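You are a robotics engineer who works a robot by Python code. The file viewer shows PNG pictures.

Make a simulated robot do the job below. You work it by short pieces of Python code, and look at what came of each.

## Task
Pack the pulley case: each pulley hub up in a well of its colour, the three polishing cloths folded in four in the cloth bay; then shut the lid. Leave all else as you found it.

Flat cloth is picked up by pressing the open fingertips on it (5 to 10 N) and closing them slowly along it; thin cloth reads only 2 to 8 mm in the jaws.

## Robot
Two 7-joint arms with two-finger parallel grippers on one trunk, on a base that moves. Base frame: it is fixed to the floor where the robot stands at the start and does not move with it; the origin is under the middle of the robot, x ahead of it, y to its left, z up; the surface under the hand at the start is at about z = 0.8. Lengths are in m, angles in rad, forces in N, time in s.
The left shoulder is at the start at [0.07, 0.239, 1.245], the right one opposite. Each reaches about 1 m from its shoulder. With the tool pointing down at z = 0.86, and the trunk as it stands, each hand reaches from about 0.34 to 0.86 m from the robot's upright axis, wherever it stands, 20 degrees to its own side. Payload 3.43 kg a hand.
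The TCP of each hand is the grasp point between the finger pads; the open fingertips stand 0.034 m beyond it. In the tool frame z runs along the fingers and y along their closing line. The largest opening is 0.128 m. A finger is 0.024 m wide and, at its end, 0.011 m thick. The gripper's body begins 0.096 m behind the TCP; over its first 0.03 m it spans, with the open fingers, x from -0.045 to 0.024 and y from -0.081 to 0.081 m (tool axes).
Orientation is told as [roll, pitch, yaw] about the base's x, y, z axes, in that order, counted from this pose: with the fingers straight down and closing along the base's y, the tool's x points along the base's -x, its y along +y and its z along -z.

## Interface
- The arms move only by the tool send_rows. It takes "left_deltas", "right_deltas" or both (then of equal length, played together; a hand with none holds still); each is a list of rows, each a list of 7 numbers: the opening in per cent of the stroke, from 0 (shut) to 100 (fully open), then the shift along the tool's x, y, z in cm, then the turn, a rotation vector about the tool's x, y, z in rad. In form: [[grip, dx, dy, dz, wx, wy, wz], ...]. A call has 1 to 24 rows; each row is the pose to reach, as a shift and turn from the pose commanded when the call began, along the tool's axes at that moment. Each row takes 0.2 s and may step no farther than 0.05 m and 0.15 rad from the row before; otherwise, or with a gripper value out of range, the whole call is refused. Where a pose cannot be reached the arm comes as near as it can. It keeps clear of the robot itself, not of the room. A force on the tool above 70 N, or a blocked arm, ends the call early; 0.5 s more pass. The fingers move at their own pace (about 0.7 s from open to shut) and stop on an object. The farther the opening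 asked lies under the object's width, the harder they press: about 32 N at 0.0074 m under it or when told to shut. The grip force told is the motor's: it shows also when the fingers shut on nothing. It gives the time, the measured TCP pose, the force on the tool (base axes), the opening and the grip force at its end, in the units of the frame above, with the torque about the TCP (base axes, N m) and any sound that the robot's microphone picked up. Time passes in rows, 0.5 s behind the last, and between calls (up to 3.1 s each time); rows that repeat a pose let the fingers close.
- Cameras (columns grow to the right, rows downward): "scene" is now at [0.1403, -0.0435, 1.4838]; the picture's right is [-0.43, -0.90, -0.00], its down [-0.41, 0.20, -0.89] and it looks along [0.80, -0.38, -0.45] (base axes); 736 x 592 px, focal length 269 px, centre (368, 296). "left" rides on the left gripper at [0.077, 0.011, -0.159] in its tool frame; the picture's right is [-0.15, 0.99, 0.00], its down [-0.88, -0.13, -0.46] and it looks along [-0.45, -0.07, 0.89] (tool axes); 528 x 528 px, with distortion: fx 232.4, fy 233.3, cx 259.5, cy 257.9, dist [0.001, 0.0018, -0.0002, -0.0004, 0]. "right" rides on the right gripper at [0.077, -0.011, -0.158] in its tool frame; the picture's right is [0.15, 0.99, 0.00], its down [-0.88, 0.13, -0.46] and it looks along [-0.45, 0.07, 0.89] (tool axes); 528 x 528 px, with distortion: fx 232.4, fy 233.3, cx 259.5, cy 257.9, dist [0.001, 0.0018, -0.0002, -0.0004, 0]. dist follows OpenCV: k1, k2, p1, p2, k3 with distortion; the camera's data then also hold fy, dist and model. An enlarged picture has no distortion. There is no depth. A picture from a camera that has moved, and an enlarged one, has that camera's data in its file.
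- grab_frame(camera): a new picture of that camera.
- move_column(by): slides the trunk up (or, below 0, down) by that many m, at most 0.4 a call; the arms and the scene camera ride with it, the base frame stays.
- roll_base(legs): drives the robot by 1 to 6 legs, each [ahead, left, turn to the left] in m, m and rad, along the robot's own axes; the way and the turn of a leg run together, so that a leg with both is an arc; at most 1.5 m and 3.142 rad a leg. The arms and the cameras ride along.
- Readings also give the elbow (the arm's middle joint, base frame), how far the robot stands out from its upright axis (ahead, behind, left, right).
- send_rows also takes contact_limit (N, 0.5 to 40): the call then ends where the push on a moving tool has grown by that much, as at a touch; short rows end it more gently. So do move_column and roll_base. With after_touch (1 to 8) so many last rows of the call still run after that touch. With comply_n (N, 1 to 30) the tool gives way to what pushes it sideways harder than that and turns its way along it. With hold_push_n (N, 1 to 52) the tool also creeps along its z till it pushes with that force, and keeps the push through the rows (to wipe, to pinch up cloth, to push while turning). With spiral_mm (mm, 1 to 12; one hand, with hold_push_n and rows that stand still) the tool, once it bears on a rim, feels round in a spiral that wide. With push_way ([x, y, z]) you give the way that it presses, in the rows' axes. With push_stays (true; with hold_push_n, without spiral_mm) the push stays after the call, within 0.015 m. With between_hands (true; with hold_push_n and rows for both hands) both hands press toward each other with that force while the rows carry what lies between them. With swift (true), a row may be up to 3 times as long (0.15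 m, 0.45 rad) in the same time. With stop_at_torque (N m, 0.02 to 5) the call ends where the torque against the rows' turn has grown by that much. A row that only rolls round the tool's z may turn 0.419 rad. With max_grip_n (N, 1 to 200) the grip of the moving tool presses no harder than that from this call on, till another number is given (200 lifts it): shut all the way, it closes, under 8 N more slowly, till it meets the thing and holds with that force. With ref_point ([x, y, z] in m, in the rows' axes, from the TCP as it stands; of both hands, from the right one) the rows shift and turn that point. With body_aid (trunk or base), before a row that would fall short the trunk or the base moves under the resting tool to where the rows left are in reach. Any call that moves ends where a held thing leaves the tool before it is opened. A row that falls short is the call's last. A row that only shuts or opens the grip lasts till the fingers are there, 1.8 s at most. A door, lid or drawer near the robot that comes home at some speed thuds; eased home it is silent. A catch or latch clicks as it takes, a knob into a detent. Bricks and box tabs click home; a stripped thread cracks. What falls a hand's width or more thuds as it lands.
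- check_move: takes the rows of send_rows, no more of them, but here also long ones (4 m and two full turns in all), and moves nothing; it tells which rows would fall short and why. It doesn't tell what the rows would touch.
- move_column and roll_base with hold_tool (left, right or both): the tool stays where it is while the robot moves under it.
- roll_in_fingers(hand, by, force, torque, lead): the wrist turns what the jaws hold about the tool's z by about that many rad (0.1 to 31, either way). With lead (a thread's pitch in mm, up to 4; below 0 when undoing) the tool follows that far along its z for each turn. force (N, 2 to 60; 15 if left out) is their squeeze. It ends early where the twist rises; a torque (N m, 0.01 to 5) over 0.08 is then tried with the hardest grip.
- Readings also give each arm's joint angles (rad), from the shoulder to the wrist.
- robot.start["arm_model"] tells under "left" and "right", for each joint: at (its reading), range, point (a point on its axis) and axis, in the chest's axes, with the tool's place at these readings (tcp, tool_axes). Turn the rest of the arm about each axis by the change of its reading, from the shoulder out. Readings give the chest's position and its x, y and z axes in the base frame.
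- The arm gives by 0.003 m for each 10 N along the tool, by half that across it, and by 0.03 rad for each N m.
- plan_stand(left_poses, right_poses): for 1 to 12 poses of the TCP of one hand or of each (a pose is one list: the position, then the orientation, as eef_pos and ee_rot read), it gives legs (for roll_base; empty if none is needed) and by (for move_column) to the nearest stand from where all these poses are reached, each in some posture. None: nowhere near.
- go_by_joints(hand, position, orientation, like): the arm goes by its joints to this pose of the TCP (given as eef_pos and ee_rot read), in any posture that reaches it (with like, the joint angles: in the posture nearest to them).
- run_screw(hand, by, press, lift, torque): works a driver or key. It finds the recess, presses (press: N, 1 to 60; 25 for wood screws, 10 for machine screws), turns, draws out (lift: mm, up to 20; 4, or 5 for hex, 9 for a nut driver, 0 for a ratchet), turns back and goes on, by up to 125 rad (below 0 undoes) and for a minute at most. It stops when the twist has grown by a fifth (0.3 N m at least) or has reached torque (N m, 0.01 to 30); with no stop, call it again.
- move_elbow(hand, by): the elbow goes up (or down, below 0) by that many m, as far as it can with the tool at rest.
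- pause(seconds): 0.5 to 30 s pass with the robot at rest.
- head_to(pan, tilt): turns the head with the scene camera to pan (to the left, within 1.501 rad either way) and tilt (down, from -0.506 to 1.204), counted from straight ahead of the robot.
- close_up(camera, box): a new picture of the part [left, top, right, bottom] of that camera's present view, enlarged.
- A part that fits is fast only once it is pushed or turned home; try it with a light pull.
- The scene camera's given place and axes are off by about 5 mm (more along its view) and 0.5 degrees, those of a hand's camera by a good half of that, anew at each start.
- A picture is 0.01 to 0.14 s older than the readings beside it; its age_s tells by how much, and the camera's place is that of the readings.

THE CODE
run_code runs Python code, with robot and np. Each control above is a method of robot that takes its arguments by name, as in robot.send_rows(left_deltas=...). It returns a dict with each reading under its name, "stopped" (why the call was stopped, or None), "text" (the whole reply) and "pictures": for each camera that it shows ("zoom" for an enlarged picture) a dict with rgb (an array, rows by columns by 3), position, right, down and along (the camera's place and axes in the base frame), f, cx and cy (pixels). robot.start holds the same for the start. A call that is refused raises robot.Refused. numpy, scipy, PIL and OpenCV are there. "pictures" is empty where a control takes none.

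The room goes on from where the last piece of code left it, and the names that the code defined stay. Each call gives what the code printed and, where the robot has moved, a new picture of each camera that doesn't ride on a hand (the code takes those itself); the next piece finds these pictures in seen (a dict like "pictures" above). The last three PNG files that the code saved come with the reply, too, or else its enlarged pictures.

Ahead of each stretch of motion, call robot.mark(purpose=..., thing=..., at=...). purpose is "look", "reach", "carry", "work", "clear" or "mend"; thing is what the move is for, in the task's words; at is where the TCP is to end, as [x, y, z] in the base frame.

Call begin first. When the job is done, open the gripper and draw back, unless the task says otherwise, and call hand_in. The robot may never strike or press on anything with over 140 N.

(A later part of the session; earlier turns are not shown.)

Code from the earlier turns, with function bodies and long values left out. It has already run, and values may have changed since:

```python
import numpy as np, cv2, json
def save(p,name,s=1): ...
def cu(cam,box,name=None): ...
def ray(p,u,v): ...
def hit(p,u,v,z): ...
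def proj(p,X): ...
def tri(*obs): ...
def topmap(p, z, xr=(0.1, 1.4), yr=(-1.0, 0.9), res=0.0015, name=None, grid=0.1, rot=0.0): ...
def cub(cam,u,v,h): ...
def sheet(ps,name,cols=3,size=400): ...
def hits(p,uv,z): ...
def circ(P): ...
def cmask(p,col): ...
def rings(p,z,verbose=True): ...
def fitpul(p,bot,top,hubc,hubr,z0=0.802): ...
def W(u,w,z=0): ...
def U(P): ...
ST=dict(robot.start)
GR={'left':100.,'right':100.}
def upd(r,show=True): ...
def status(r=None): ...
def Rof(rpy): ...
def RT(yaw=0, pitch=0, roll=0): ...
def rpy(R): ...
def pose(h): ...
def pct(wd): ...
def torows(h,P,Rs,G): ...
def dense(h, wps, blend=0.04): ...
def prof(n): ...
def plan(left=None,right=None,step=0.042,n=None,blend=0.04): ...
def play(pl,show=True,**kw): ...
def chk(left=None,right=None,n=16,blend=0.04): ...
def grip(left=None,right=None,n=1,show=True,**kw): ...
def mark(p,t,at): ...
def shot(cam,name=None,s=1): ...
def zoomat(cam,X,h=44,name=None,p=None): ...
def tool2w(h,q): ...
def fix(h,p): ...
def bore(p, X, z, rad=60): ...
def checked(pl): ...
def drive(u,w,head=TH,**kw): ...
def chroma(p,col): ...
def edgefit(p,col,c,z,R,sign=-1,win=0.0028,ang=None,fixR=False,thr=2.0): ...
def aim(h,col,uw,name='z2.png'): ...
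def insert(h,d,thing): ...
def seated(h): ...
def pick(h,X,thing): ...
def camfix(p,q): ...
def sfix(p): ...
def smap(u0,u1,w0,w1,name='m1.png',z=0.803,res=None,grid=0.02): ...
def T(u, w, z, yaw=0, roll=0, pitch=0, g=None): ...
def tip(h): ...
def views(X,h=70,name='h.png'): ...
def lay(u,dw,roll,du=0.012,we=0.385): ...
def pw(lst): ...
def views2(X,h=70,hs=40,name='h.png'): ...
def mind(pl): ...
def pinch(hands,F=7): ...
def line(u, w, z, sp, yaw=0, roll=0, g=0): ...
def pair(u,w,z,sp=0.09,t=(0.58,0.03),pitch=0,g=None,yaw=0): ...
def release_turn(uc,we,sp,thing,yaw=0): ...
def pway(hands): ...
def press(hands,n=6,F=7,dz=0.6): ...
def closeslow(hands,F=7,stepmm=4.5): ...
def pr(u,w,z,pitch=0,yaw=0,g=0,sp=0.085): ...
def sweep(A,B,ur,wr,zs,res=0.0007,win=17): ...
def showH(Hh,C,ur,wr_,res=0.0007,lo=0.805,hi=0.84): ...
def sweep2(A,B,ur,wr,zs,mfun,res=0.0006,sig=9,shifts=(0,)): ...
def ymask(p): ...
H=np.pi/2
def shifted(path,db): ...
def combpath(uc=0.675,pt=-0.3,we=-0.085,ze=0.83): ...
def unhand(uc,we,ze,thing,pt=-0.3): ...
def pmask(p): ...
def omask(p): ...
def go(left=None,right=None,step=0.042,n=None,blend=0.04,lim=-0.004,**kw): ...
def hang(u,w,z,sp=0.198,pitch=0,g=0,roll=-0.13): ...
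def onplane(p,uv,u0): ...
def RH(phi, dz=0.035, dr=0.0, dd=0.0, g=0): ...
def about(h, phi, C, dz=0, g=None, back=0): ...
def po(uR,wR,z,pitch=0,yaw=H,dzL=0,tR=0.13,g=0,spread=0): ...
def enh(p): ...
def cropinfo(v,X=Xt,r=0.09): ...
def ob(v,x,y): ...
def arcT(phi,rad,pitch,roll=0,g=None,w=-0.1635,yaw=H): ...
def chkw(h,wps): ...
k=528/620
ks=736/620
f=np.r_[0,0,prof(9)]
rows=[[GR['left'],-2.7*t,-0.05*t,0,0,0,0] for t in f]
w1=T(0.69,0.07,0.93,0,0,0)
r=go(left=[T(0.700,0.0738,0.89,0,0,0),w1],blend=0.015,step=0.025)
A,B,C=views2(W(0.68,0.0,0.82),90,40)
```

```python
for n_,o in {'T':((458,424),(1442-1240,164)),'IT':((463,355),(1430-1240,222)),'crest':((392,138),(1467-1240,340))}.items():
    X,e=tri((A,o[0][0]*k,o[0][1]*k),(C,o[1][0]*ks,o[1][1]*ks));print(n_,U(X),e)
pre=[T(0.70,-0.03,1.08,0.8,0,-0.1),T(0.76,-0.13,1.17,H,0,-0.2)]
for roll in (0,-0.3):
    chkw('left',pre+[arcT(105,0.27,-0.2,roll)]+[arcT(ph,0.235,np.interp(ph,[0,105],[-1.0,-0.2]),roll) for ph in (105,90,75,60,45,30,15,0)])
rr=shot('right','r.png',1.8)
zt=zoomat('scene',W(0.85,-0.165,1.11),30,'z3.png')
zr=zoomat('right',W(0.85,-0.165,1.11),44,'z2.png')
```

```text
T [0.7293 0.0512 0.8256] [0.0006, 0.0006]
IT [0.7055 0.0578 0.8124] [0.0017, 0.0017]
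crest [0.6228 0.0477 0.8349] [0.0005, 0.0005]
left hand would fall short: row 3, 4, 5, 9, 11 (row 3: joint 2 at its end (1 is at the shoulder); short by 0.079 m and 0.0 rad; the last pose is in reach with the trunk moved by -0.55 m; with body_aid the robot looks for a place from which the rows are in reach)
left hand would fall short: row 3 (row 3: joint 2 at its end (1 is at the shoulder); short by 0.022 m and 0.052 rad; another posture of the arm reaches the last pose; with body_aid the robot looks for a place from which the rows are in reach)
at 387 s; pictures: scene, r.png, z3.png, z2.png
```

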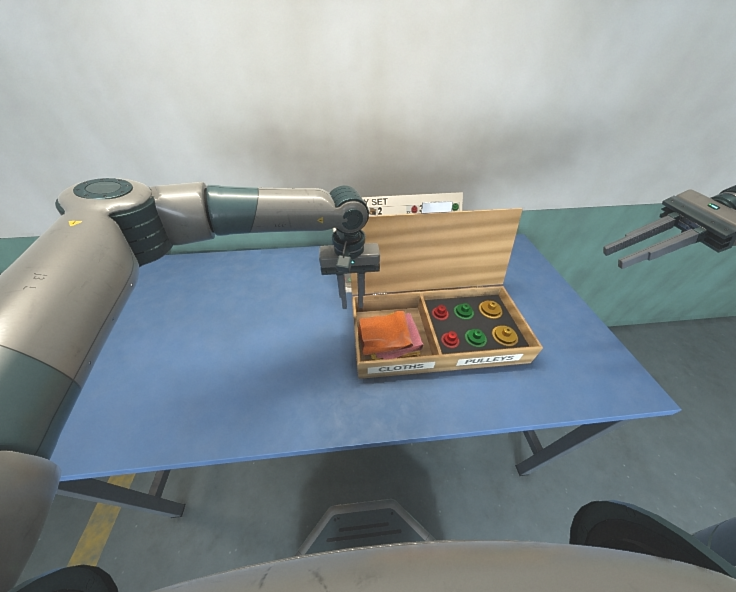

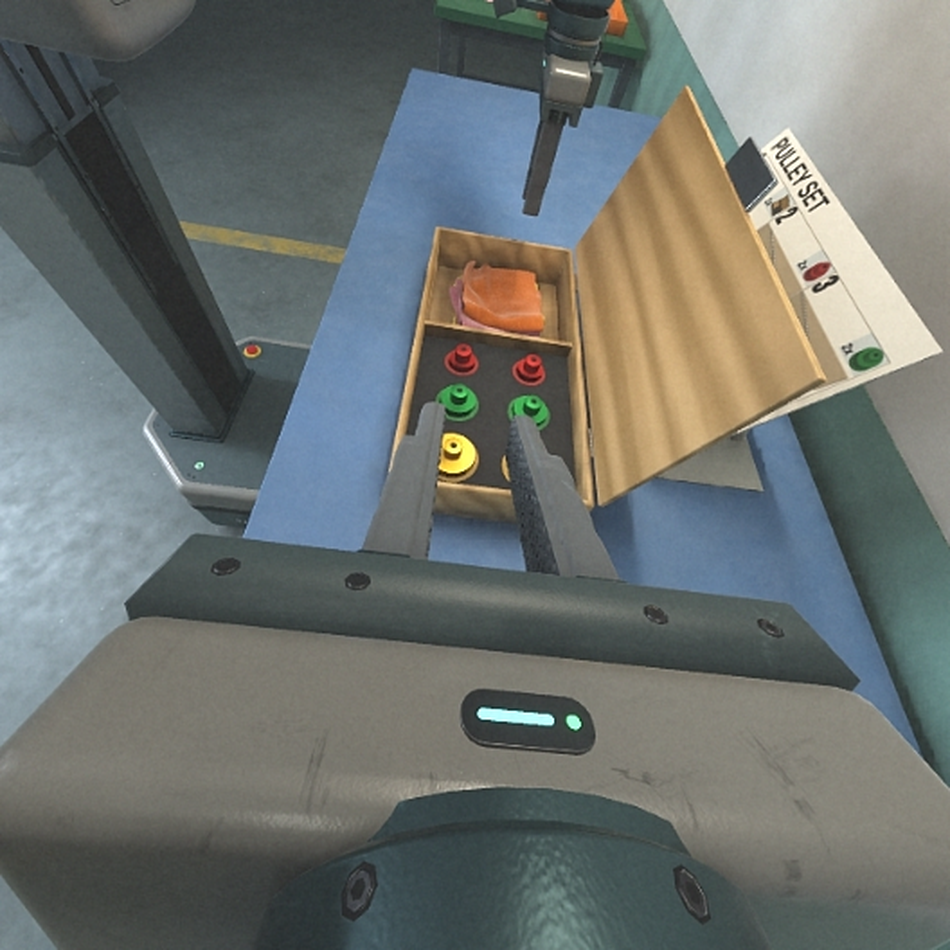

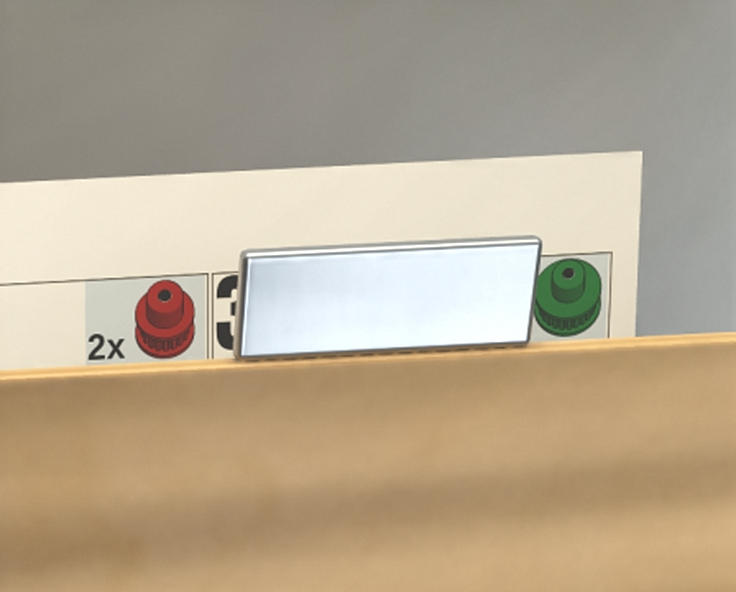

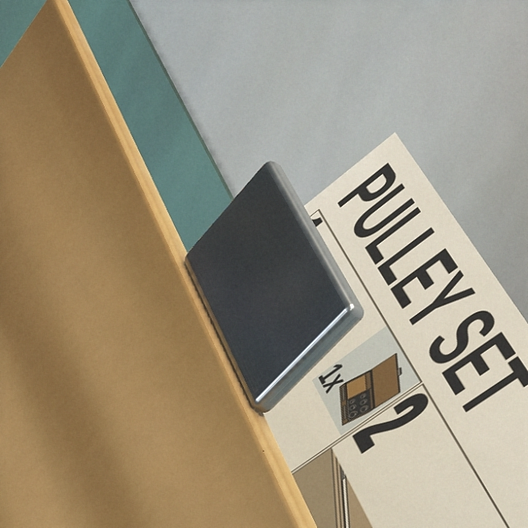

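```python
ZT,ZRt=sfix(zt),fix('right',zr)
TAB={}
for n_,o in {'TL':((242,253),(269,163)),'TR':((540,240),(354,305)),'BL':((236,358),(186,258)),'BR':((530,343),(257,408))}.items():
    X,e=tri((ZT,*o[0]),(ZRt,*o[1]));TAB[n_]=U(X);print(n_,U(X),e)
h1=zoomat('scene',W(0.783,-0.33,0.88),30);h2=zoomat('right',W(0.783,-0.35,0.88),44)
h3=zoomat('scene',W(0.783,0.0,0.88),30);h4=zoomat('right',W(0.783,0.0,0.88),30)
h5=zoomat('scene',W(0.555,-0.165,0.86),30);h6=zoomat('left',W(0.783,0.02,0.88),60)
sheet([h1,h2,h5,h3,h4,h6],'h.png',cols=3,size=620)
```

```text
TL [ 0.8506 -0.1244  1.1226] [0.0004, 0.0004]
TR [ 0.8499 -0.2031  1.1232] [0.0009, 0.0009]
BL [ 0.8433 -0.1247  1.0973] [0.0007, 0.0007]
BR [ 0.8433 -0.2041  1.0974] [0.0007, 0.0007]
at 387 s; pictures: h.png
```

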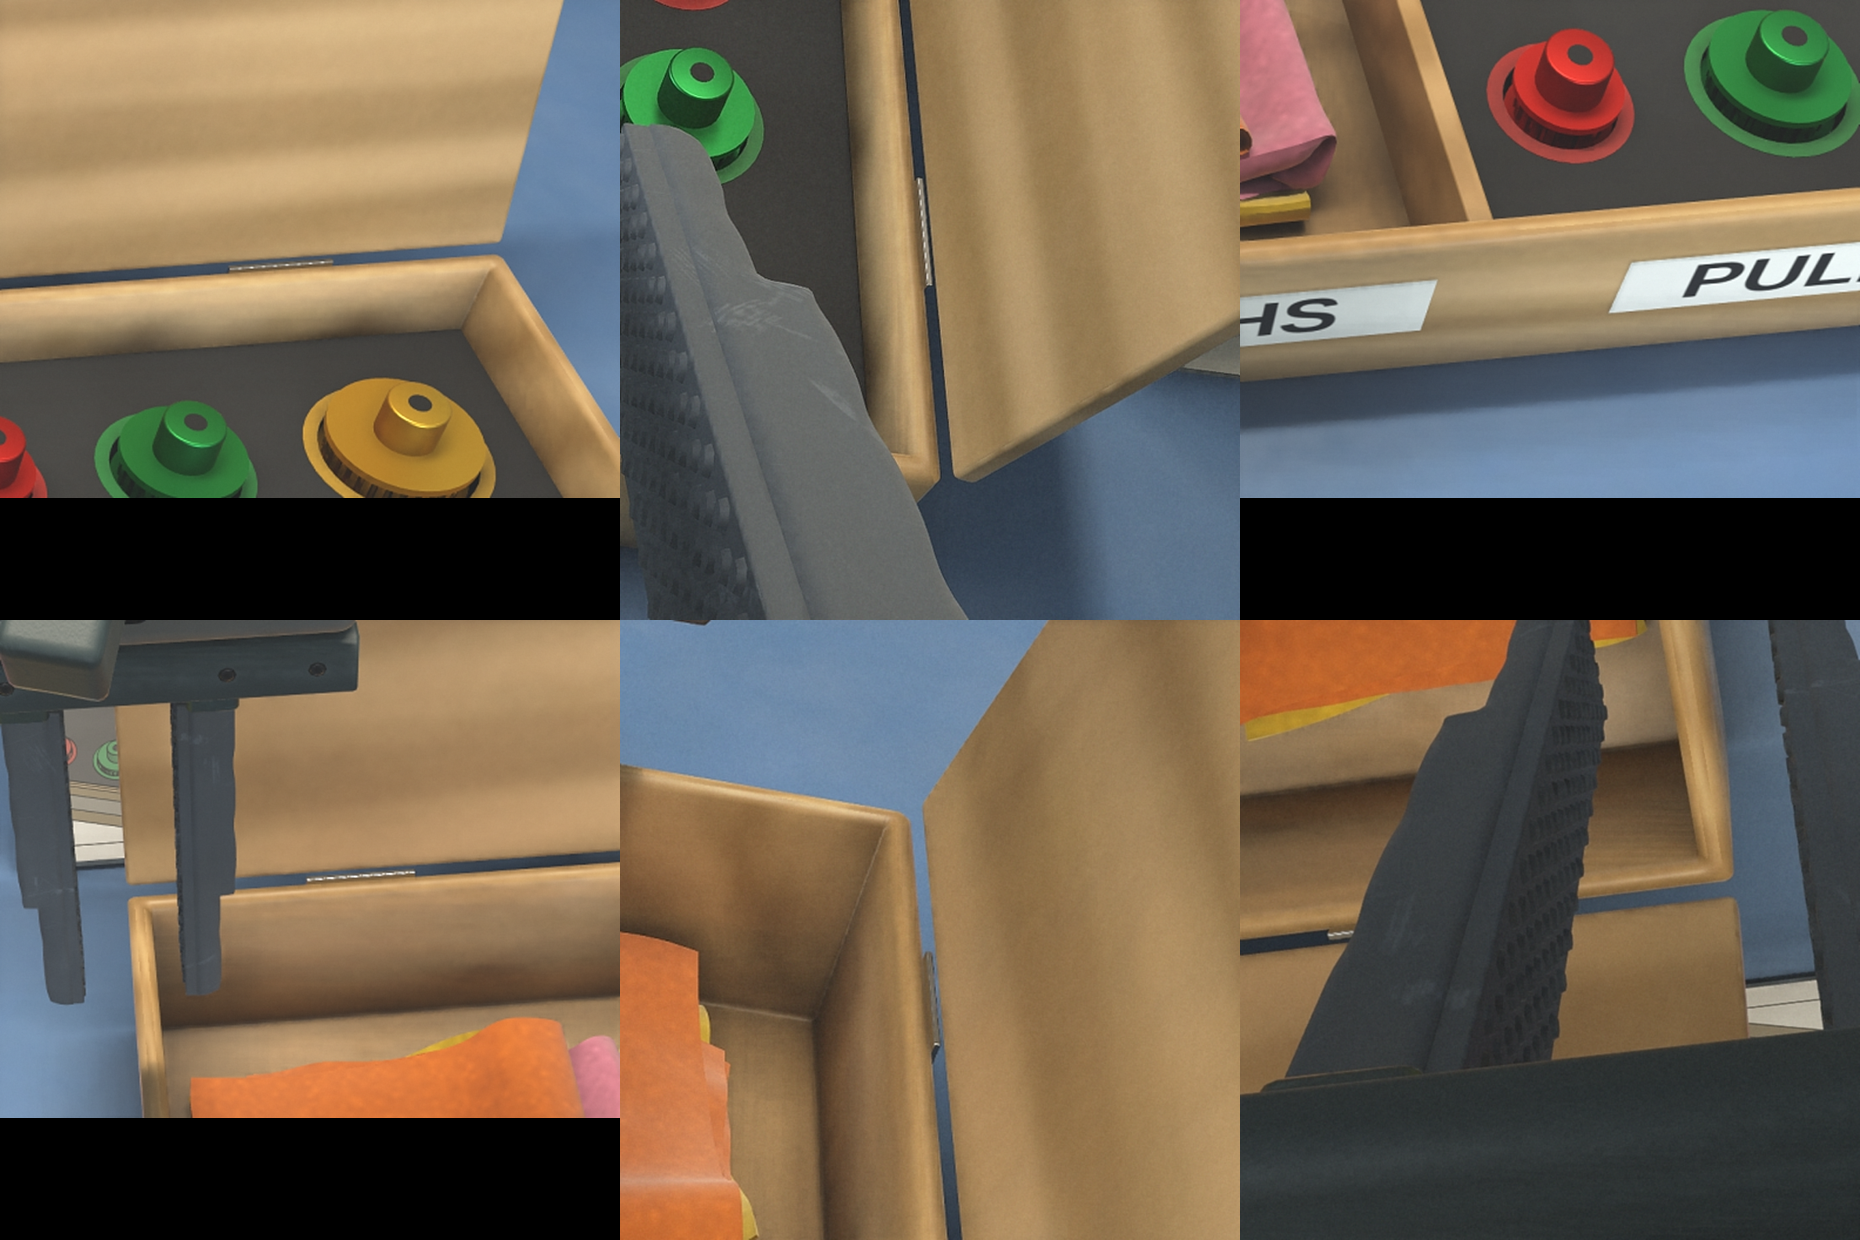

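```python
H1,H2,H3,H4,H5=sfix(h1),fix('right',h2),sfix(h3),fix('right',h4),sfix(h5)
for a_,b_ in (((230,270),(299,179)),((333,263),(309,286))):
    X,e=tri((H1,a_[0]*ks,a_[1]*ks),(H2,b_[0]*k,b_[1]*k));print('hinge R',U(X),e)
for a_,b_ in (((307,260),(308,334)),((415,254),(315,434))):
    X,e=tri((H3,a_[0]*ks,a_[1]*ks),(H4,b_[0]*k,b_[1]*k));print('hinge L',U(X),e)
X,e=tri((H1,499*ks,241*ks),(H2,335*k,475*k));print('lid corner R',U(X),e)
X,e=tri((H3,128*ks,262*ks),(H4,303*k,185*k));print('lid corner L',U(X),e)
X,e=tri((H3,129*ks,280*ks),(H4,288*k,194*k));print('case corner L',U(X),e)
print('front rim inner',U(hit(H5,300*ks,213*ks,0.877)),'bottom',U(hit(H5,300*ks,355*ks,0.80)))
Rr=fix('right',rr)
print('front corner L',U(hit(Rr,436/1.8,227/1.8,0.877)))
```

```text
hinge R [ 0.7805 -0.294   0.8739] [0.0011, 0.0011]
hinge R [ 0.7807 -0.3334  0.8738] [0.0012, 0.0012]
hinge L [0.7801 0.0051 0.8735] [0.0011, 0.0011]
hinge L [ 0.7807 -0.0345  0.8717] [0.0008, 0.0008]
lid corner R [ 0.7824 -0.397   0.877 ] [0.0008, 0.0008]
lid corner L [0.7815 0.0696 0.8767] [0.0006, 0.0006]
case corner L [0.7777 0.0698 0.8725] [0.0015, 0.0015]
front rim inner [ 0.5551 -0.1541  0.877 ] bottom [ 0.5495 -0.1689  0.8   ]
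front corner L [0.5511 0.0631 0.877 ]
at 387 s; pictures: none, as the robot has not moved
```

```python
HU,HZ=0.7805,0.873
def arcT(phi,rad=0.244,pitch=None,roll=-0.5,g=None,w=-0.160,nn=0.003,yaw=H):
    f=np.radians(phi)
    if pitch is None: pitch=np.interp(phi,[0,105.5],[-1.1,-0.15])
    return T(HU-rad*np.cos(f)+nn*np.sin(f),w,HZ+rad*np.sin(f)+nn*np.cos(f),yaw,roll,pitch,g)
def back(wp,d,g=None): return (wp[0]-d*wp[1][:,2],wp[1],g)
for roll in (-0.45,-0.6,-0.75):
    g0=arcT(105.5,roll=roll)
    pre=[T(0.70,0.0,1.06,0.7,roll/2,-0.1),T(0.77,-0.10,1.16,H,roll,-0.15),back(g0,0.045)]
    print(roll);chkw('left',pre+[arcT(ph,roll=roll) for ph in (105.5,95,85,75,60,45,30,15,7,0)]+[back(arcT(0,roll=roll),0.04),T(0.50,-0.05,1.0,H,roll/2,-0.5)])
```

```text
-0.45
left hand would fall short: row 13, 14 (row 13: joint 2, 5 at its end (1 is at the shoulder); short by 0.022 m and 0.052 rad; another posture of the arm reaches the last pose; with body_aid the robot looks for a place from which the rows are in reach)
-0.6
left hand would fall short: row 11, 12, 13, 14, 15 (row 11: joint 2, 5 at its end (1 is at the shoulder); short by 0.017 m and 0.035 rad; another posture of the arm reaches the last pose; with body_aid the robot looks for a place from which the rows are in reach)
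-0.75
left hand would fall short: row 10, 11, 12, 13, 14, 15 (row 10: joint 5 at its end (1 is at the shoulder); short by 0.006 m and 0.017 rad; another posture of the arm reaches the last pose; with body_aid the robot looks for a place from which the rows are in reach)
at 387 s; pictures: scene
```

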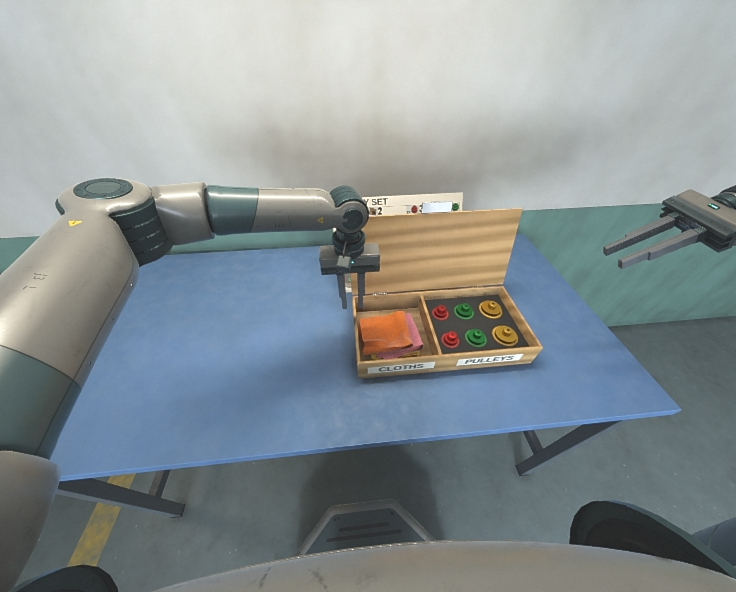

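```python
PH=(105.5,95,85,75,60,45,30,15,7,0)
def tryarc(h,r0,r1,p0,p1,yaw,pre):
    f=lambda ph:arcT(ph,pitch=np.interp(ph,[0,105.5],[p1,p0]),roll=np.interp(ph,[0,105.5],[r1,r0]),yaw=yaw)
    print(h,r0,r1,p0,p1,end=': ');chkw(h,pre+[back(f(105.5),0.045)]+[f(ph) for ph in PH]+[back(f(0),0.04)])
for r0,r1,p0,p1 in ((-0.45,-0.3,-0.15,-0.95),(-0.45,-0.45,-0.15,-0.85),(-0.45,-0.2,-0.15,-1.0)):
    tryarc('left',r0,r1,p0,p1,H,[T(0.70,0.0,1.06,0.7,r0/2,-0.1),T(0.77,-0.10,1.16,H,r0,-0.15)])
for r0,r1,p0,p1 in ((0.6,0.6,-0.15,-1.0),(0.8,0.8,-0.1,-1.1),(1.0,1.0,-0.1,-1.1),(0.4,0.8,-0.15,-0.9)):
    tryarc('right',r0,r1,p0,p1,-H,[T(0.75,-0.3,1.16,-H,r0,-0.1)])
```

```text
left -0.45 -0.3 -0.15 -0.95: every row is in reach
left -0.45 -0.45 -0.15 -0.85: every row is in reach
left -0.45 -0.2 -0.15 -1.0: every row is in reach
right 0.6 0.6 -0.15 -1.0: every row is in reach
right 0.8 0.8 -0.1 -1.1: every row is in reach
right 1.0 1.0 -0.1 -1.1: every row is in reach
right 0.4 0.8 -0.15 -0.9: every row is in reach
at 387 s; pictures: scene
```

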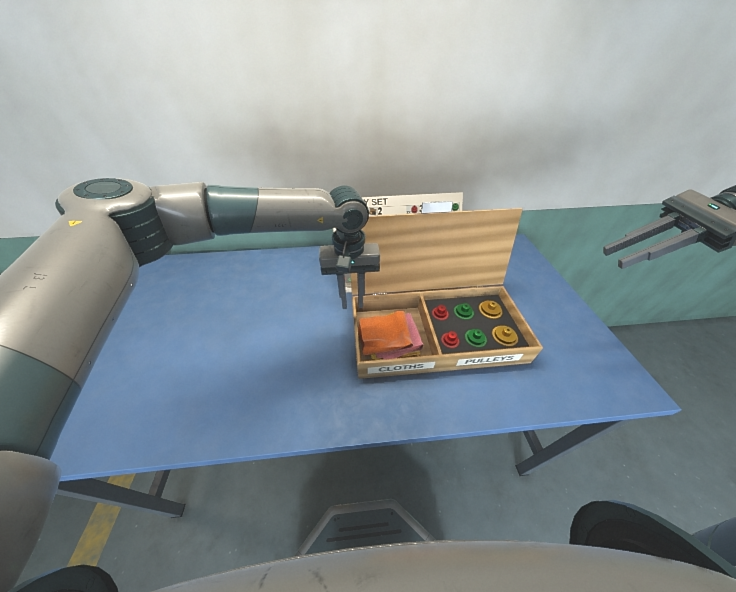

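```python
def LA(ph,g=None,nn=0.003,rad=0.2465): return arcT(ph,rad=rad,pitch=np.interp(ph,[0,105.5],[-1.15,-0.05]),roll=0.7,yaw=-H,w=-0.158,g=g,nn=nn)
g0=LA(105.5,pct(0.036))
wr=[T(0.79,-0.28,1.165,-H,0.75,-0.05),back(g0,0.04,pct(0.036))]
wl=[T(0.66,0.12,0.97,0.4,-0.3,0),T(0.56,0.24,1.02,H,-1.1,0,pct(0.06))]
chkw('right',wr+[LA(ph) for ph in PH]+[back(LA(0),0.04)])
pl=plan(wl,wr);print(checked(pl),mind(pl).min())
mark('reach','lid of the pulley case',wr[-1][0])
r=go(left=wl,right=wr)
print(tip('right'))
A,B,C=views2(W(0.85,-0.165,1.125),60,36)
```

```text
every row is in reach
every row is in reach 0.436
l uwz [0.5597 0.2706 1.0346] rpy [-0.016  1.105  1.552] F [-0.7 -0.6  2.7] w 0.0593 gf 0.0
r uwz [ 0.8458 -0.2057  1.1664] rpy [ 0.072  0.7   -1.522] F [-1.5 -1.5  0.5] w 0.0361 gf 0.1
[ 0.8472 -0.1838  1.1405]
at 392 s; pictures: scene, h.png
```

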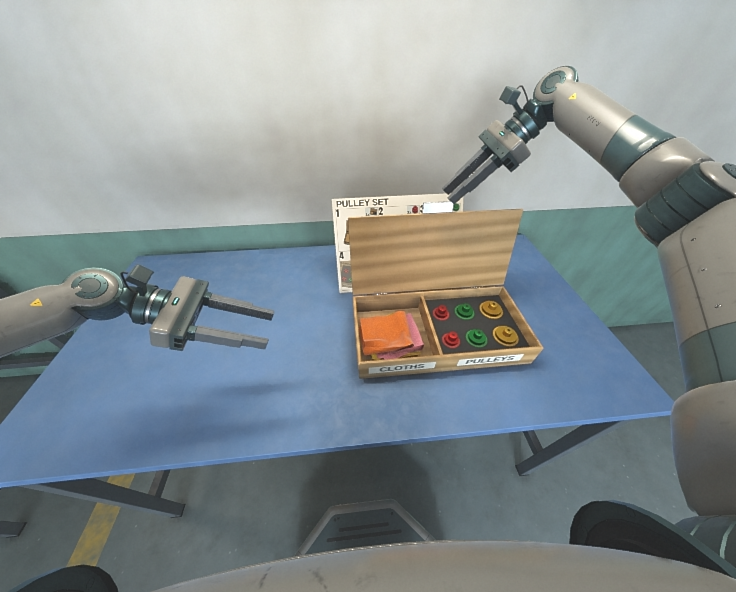

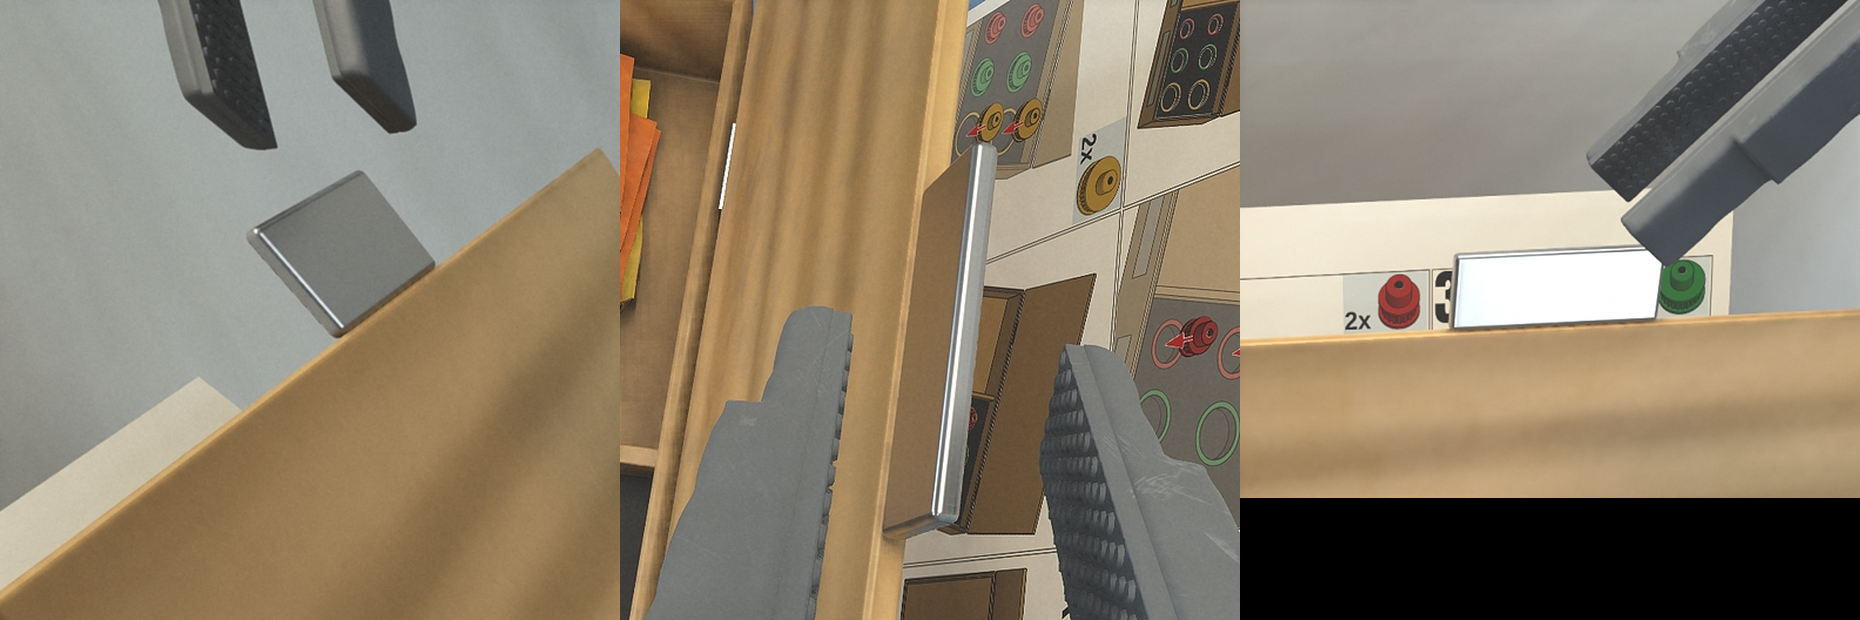

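```python
CASE_open=zoomat('scene',W(0.66,-0.165,0.85),105,'z3.png')
mark('reach','lid of the pulley case',g0[0])
r=go(right=[LA(105.5,pct(0.024))],step=0.02,show=False)
print(tip('right'),ST['right_ft_force'],ST['right_width'])
mark('work','lid of the pulley case',LA(98)[0])
r=go(right=[LA(102,pct(0.02)),LA(98,pct(0.02))],step=0.008,contact_limit=12)
print(r['text'][:700])
A,B,C=views2(tipW:=W(*tip('right')),60,36)
```

```text
[ 0.8489 -0.1575  1.1102] [-1.0, -2.0, 0.8] 0.0239
l uwz [0.5598 0.2708 1.0347] rpy [-0.016  1.105  1.552] F [-0.5 -0.4  3. ] w 0.0593 gf 0.2
r uwz [ 0.8147 -0.1799  1.1421] rpy [ 0.166  0.691 -1.466] F [ 0.2 -1.5  0.1] w 0.0213 gf 0.9
t: 395.6
left_eef_pos: [0.6156, 0.0877, 1.0347]
left_ee_rot: [-0.016, 1.105, 1.243]
left_ft_force: [-0.5, -0.4, 3.0]
left_ft_torque: [0.42, -0.22, 0.06]
left_width: 0.0593
left_gripper_force: 0.2
left_joint angles: [1.223, 1.23, -1.447, 2.1, -0.77, 0.75, -1.227]
left_elbow: [0.52, 0.586, 1.189]
right_eef_pos: [0.7214, -0.4191, 1.1421]
right_ee_rot: [0.166, 0.691, -1.775]
right_ft_force: [0.2, -1.5, 0.1]
right_ft_torque: [0.22, -0.12, 0.06]
right_width: 0.0213
right_gripper_force: 0.9
right_joint angles: [1.581, 0.803, -1.354, 1.246, -1.054, 1.377, -1.173]
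right_elbow: [0.317, -0.565, 1.255]
right joints allow a turn about the tool's z of: [4.712, -1.92]
trunk travel left (down, up): [-0.724,
at 396 s; pictures: scene, z3.png, h.png
```

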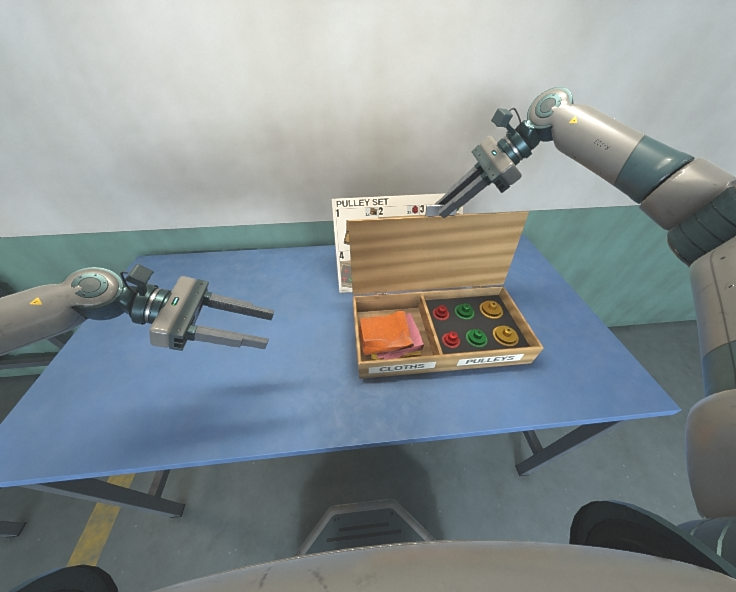

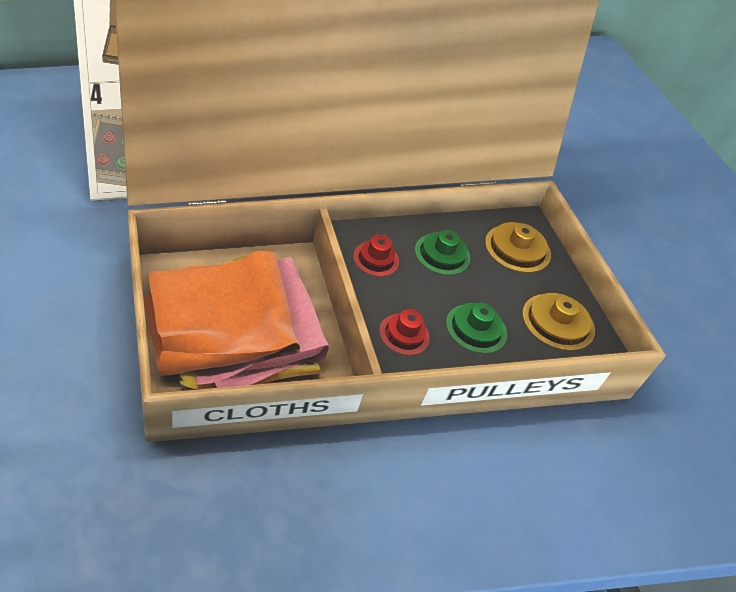

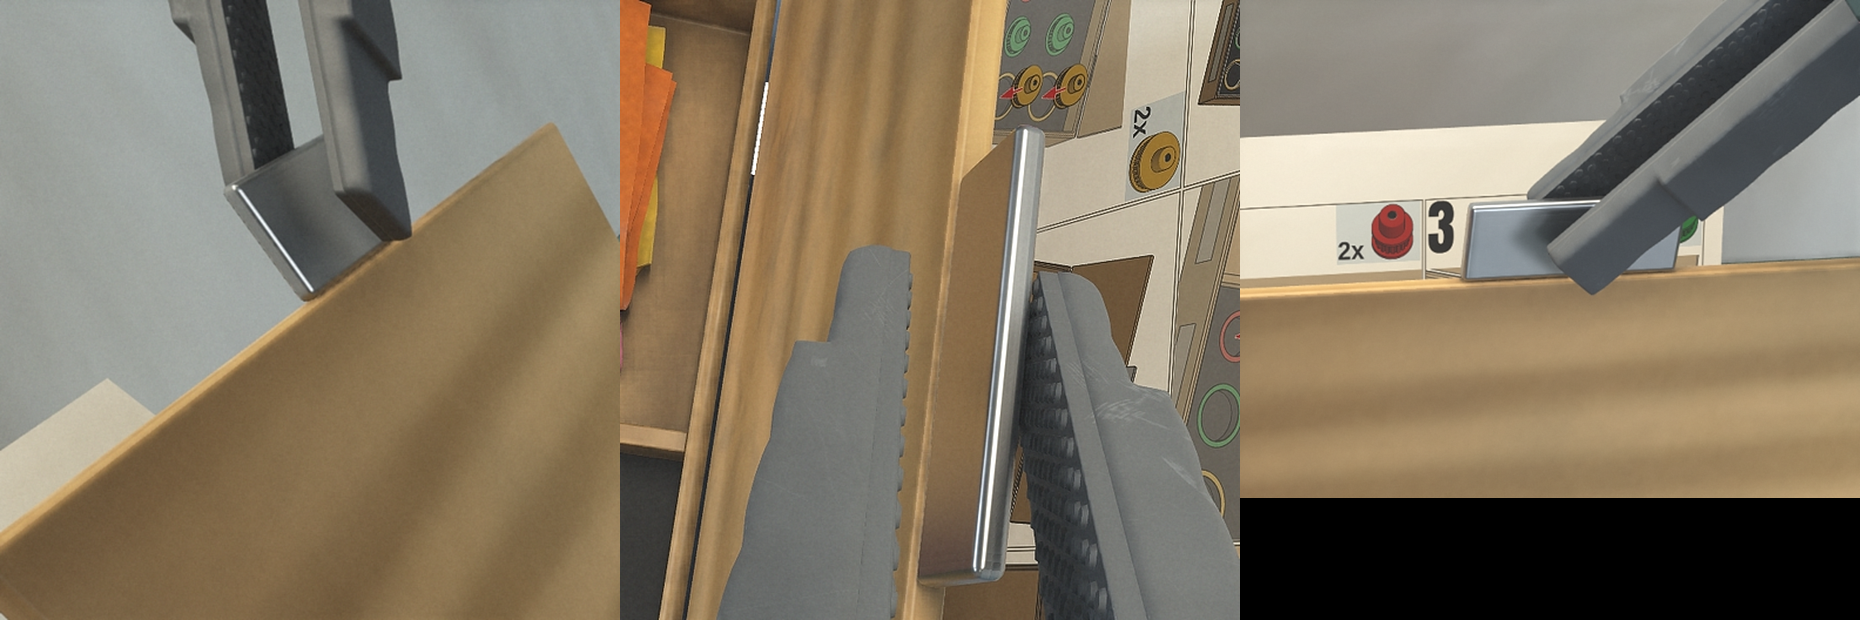

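```python
mark('work','lid of the pulley case',LA(7)[0])
r=go(right=[LA(ph,pct(0.02)) for ph in np.linspace(94,7,16)],step=0.024)
print([l for l in r['text'].split('\n') if 'sound' in l or 'heard' in l or 'micro' in l],tip('right'))
A,B,C=views2(W(*tip('right')),50,50)
```

```text
l uwz [0.5597 0.2705 1.0347] rpy [-0.016  1.105  1.552] F [-1.1 -0.2  3. ] w 0.0593 gf 0.1
r uwz [ 0.5131 -0.1805  0.9179] rpy [ 1.175  0.311 -0.932] F [-2.8 -2.7 -1. ] w 0.0213 gf 1.4
[] [ 0.5359 -0.1586  0.9054]
at 402 s; pictures: scene, h.png
```

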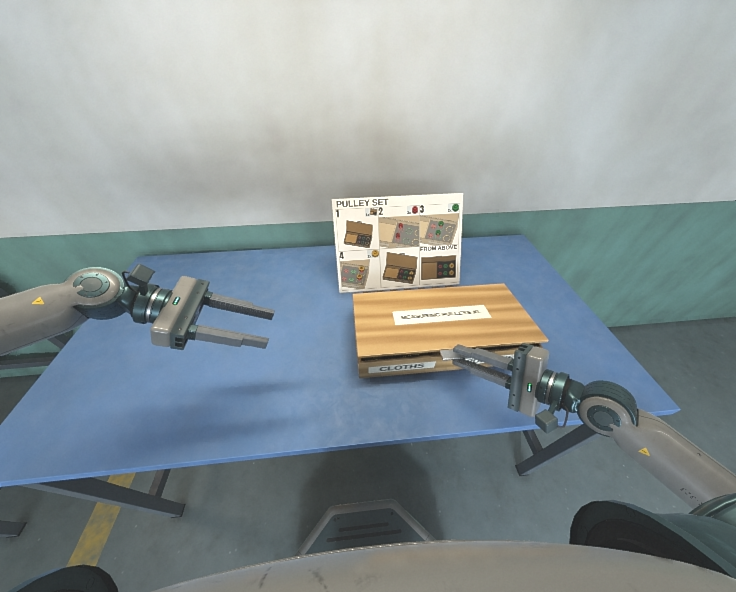

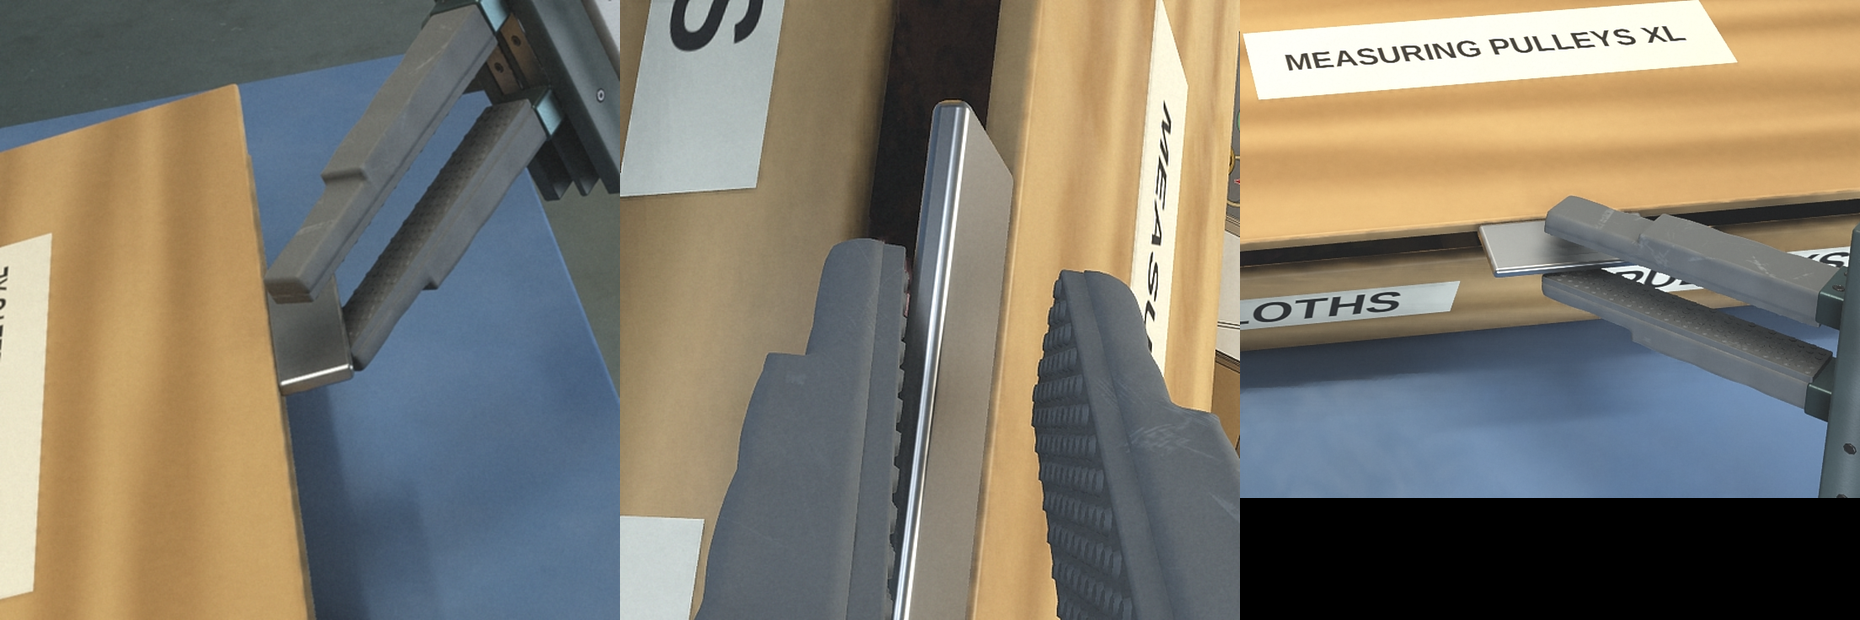

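```python
mark('work','lid of the pulley case',LA(-1)[0])
r=go(right=[LA(3,pct(0.02)),LA(0,pct(0.02)),LA(-3,pct(0.02))],step=0.005,contact_limit=9)
print(r['text'][-600:]);print(r['stopped'],tip('right'),[k_ for k_ in r if k_ not in ('text',)])
A,B,C=views2(W(*tip('right')),50,50)
```

```text
STOPPED: stopped in row 11 (right hand): the force on the tool changed by as much as was asked; the commanded pose now lies on the row's line, as far along as the tool got
l uwz [0.5597 0.2704 1.0345] rpy [-0.014  1.105  1.552] F [-0.8 -0.5  2.9] w 0.0593 gf 0.0
r uwz [ 0.5112 -0.1793  0.8866] rpy [ 1.26   0.262 -0.914] F [-2.1 -5.3  4.2] w 0.0194 gf 1.8
7, 0.918, -0.049, 2.286, -1.84, 0.286, -1.906]
right_elbow: [-0.102, -0.487, 1.002]
right joints allow a turn about the tool's z of: [5.236, -2.094]
trunk travel left (down, up): [-0.725, 0.215]
robot x, y, heading: [0.1062, 0.0546, -0.311]
stands out: [0.54, 0.3, 0.71, 0.67]
chest position: [0.1069, 0.0535, 1.2437]
chest axes: [[0.953, -0.303, -0.0018], [0.303, 0.953, -0.0001], [0.0017, -0.0005, 1.0]]
head pan, tilt: [-0.098, 0.798]
stopped in row 11 (right hand): the force on the tool changed by as much as was asked; the commanded pose now lies on the row's line, as far along as the tool got
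stopped in row 11 (right hand): the force on the tool changed by as much as was asked; the commanded pose now lies on the row's line, as far along as the tool got [ 0.5352 -0.1574  0.8766] ['stopped', 't', 'left_eef_pos', 'left_ee_rot', 'left_ft_force', 'left_ft_torque', 'left_width', 'left_gripper_force', 'left_joint angles', 'left_elbow', 'right_eef_pos', 'right_ee_rot', 'right_ft_force', 'right_ft_torque', 'right_width', 'right_gripper_force', 'right_joint angles', 'right_elbow', "right joints allow a turn about the tool's z of", 'trunk travel left (down, up)', 'robot x, y, heading', 'stands out', 'chest position', 'chest axes', 'head pan, tilt', 'stopped in row 11 (right hand)', 'pictures']
at 404 s; pictures: scene, h.png
```

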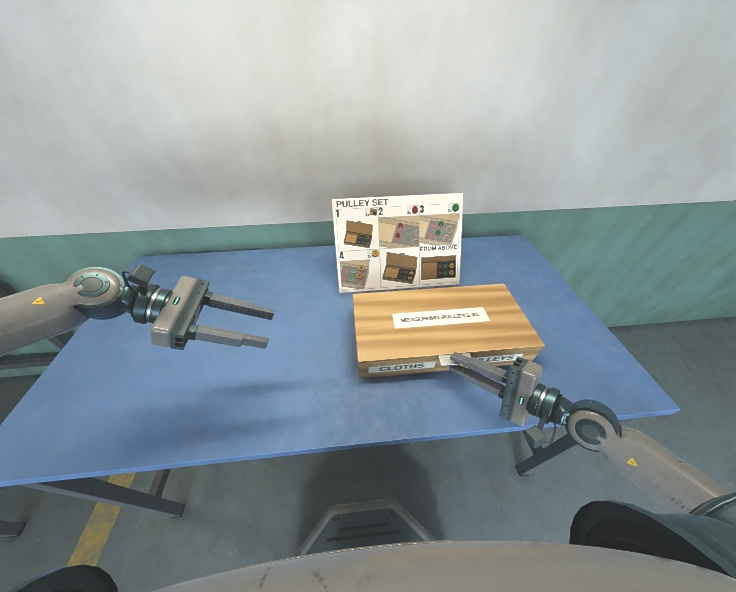

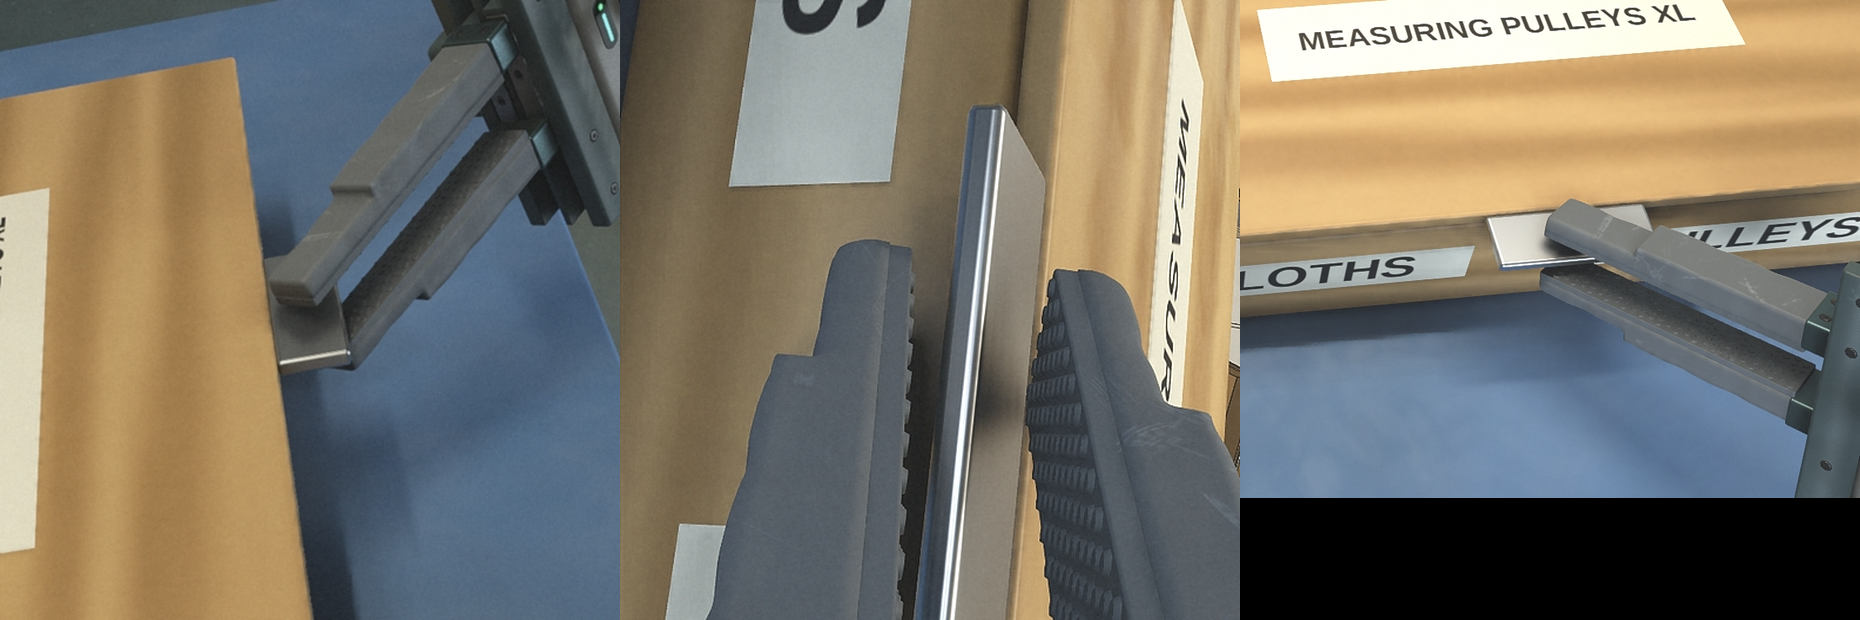

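```python
p0,R0_=pose('right')
wA=(p0-0.012*R0_[:,2]+np.array([0,0,0.001]),R0_,pct(0.034))
wB=(p0-0.05*R0_[:,2],R0_,pct(0.05))
wC=T(0.50,-0.33,1.0,-H,0.7,-0.45,pct(0.07))
mark('clear','lid of the pulley case',wC[0])
r=go(right=[wA,wB,wC],blend=0.02,step=0.03)
a=zoomat('left',W(0.62,0.07,0.87),110);b=zoomat('right',W(0.55,-0.12,0.87),130);c=zoomat('scene',W(0.62,-0.165,0.86),110,'z3.png')
sheet([a,b],'h.png',cols=2,size=800)
```

```text
l uwz [0.5597 0.27   1.0347] rpy [-0.016  1.105  1.552] F [-1.1 -0.4  2.8] w 0.0593 gf 0.0
r uwz [ 0.4907 -0.3516  1.0219] rpy [ 0.552  0.616 -1.225] F [-1.4 -2.2  0. ] w 0.0695 gf 0.0
at 408 s; pictures: scene, z3.png, h.png
```

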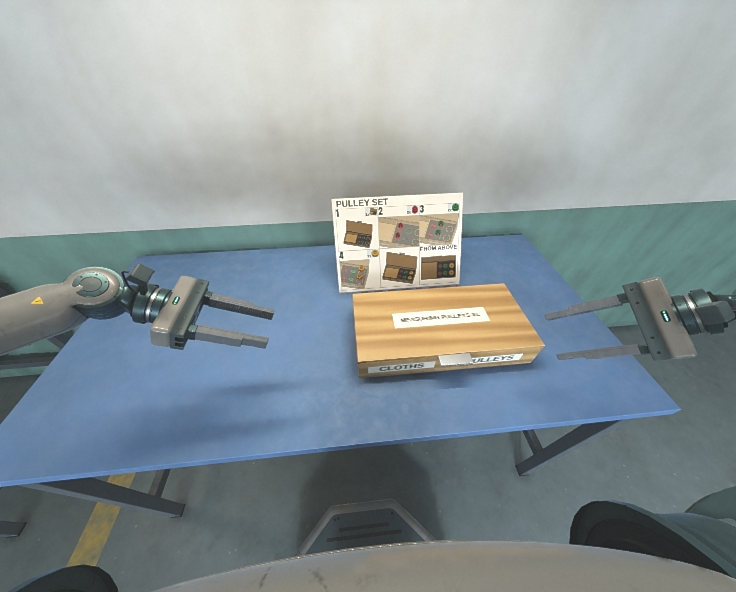

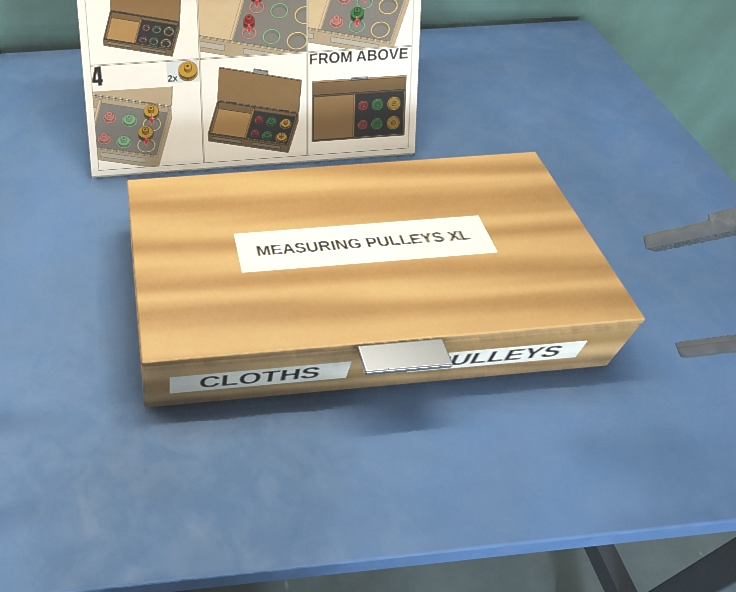

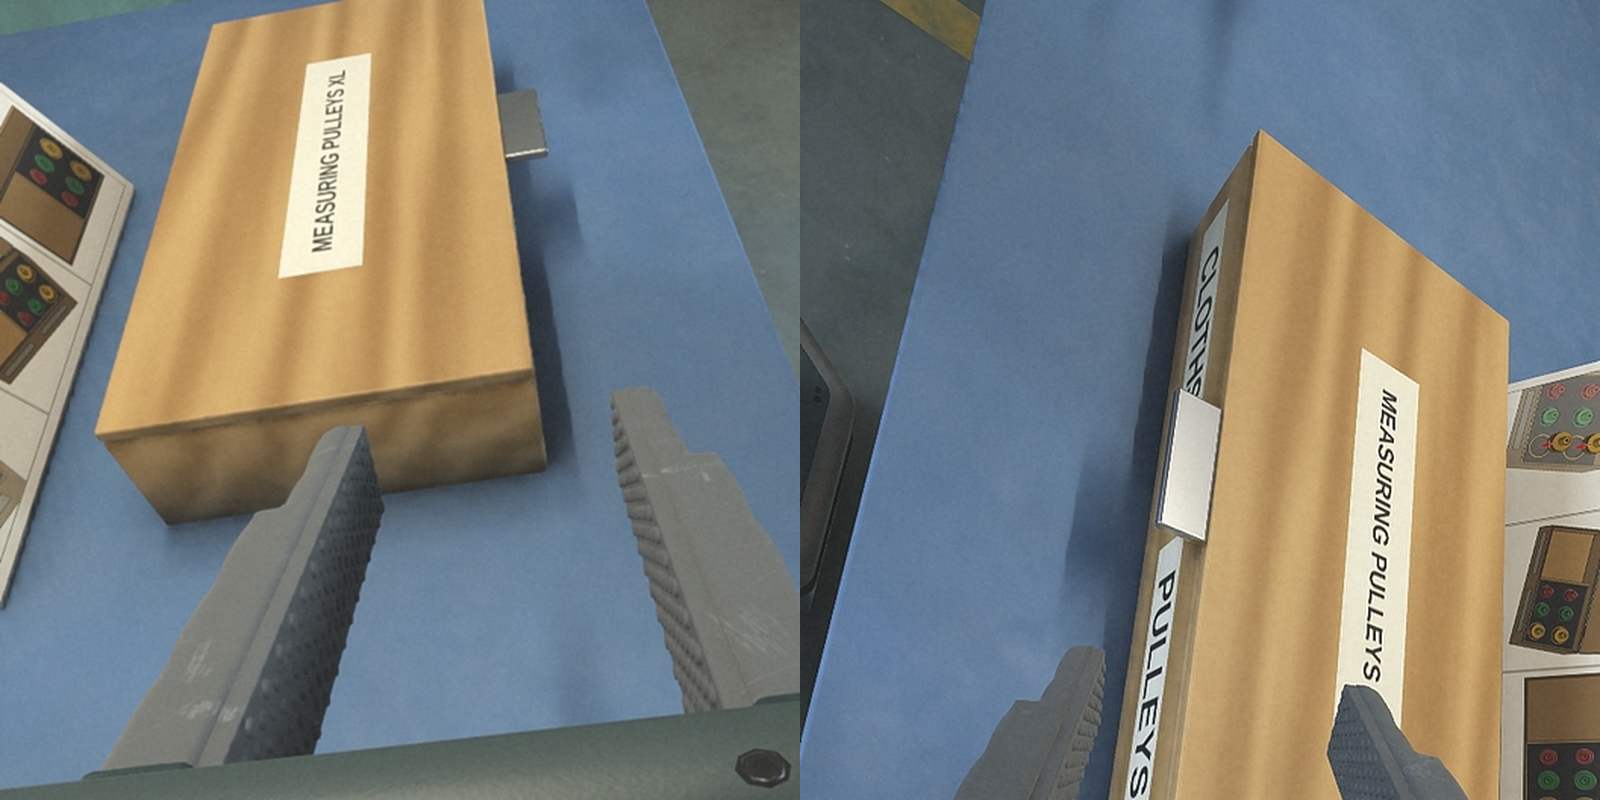

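Request:
hand_in()

```text
Handed in.
```

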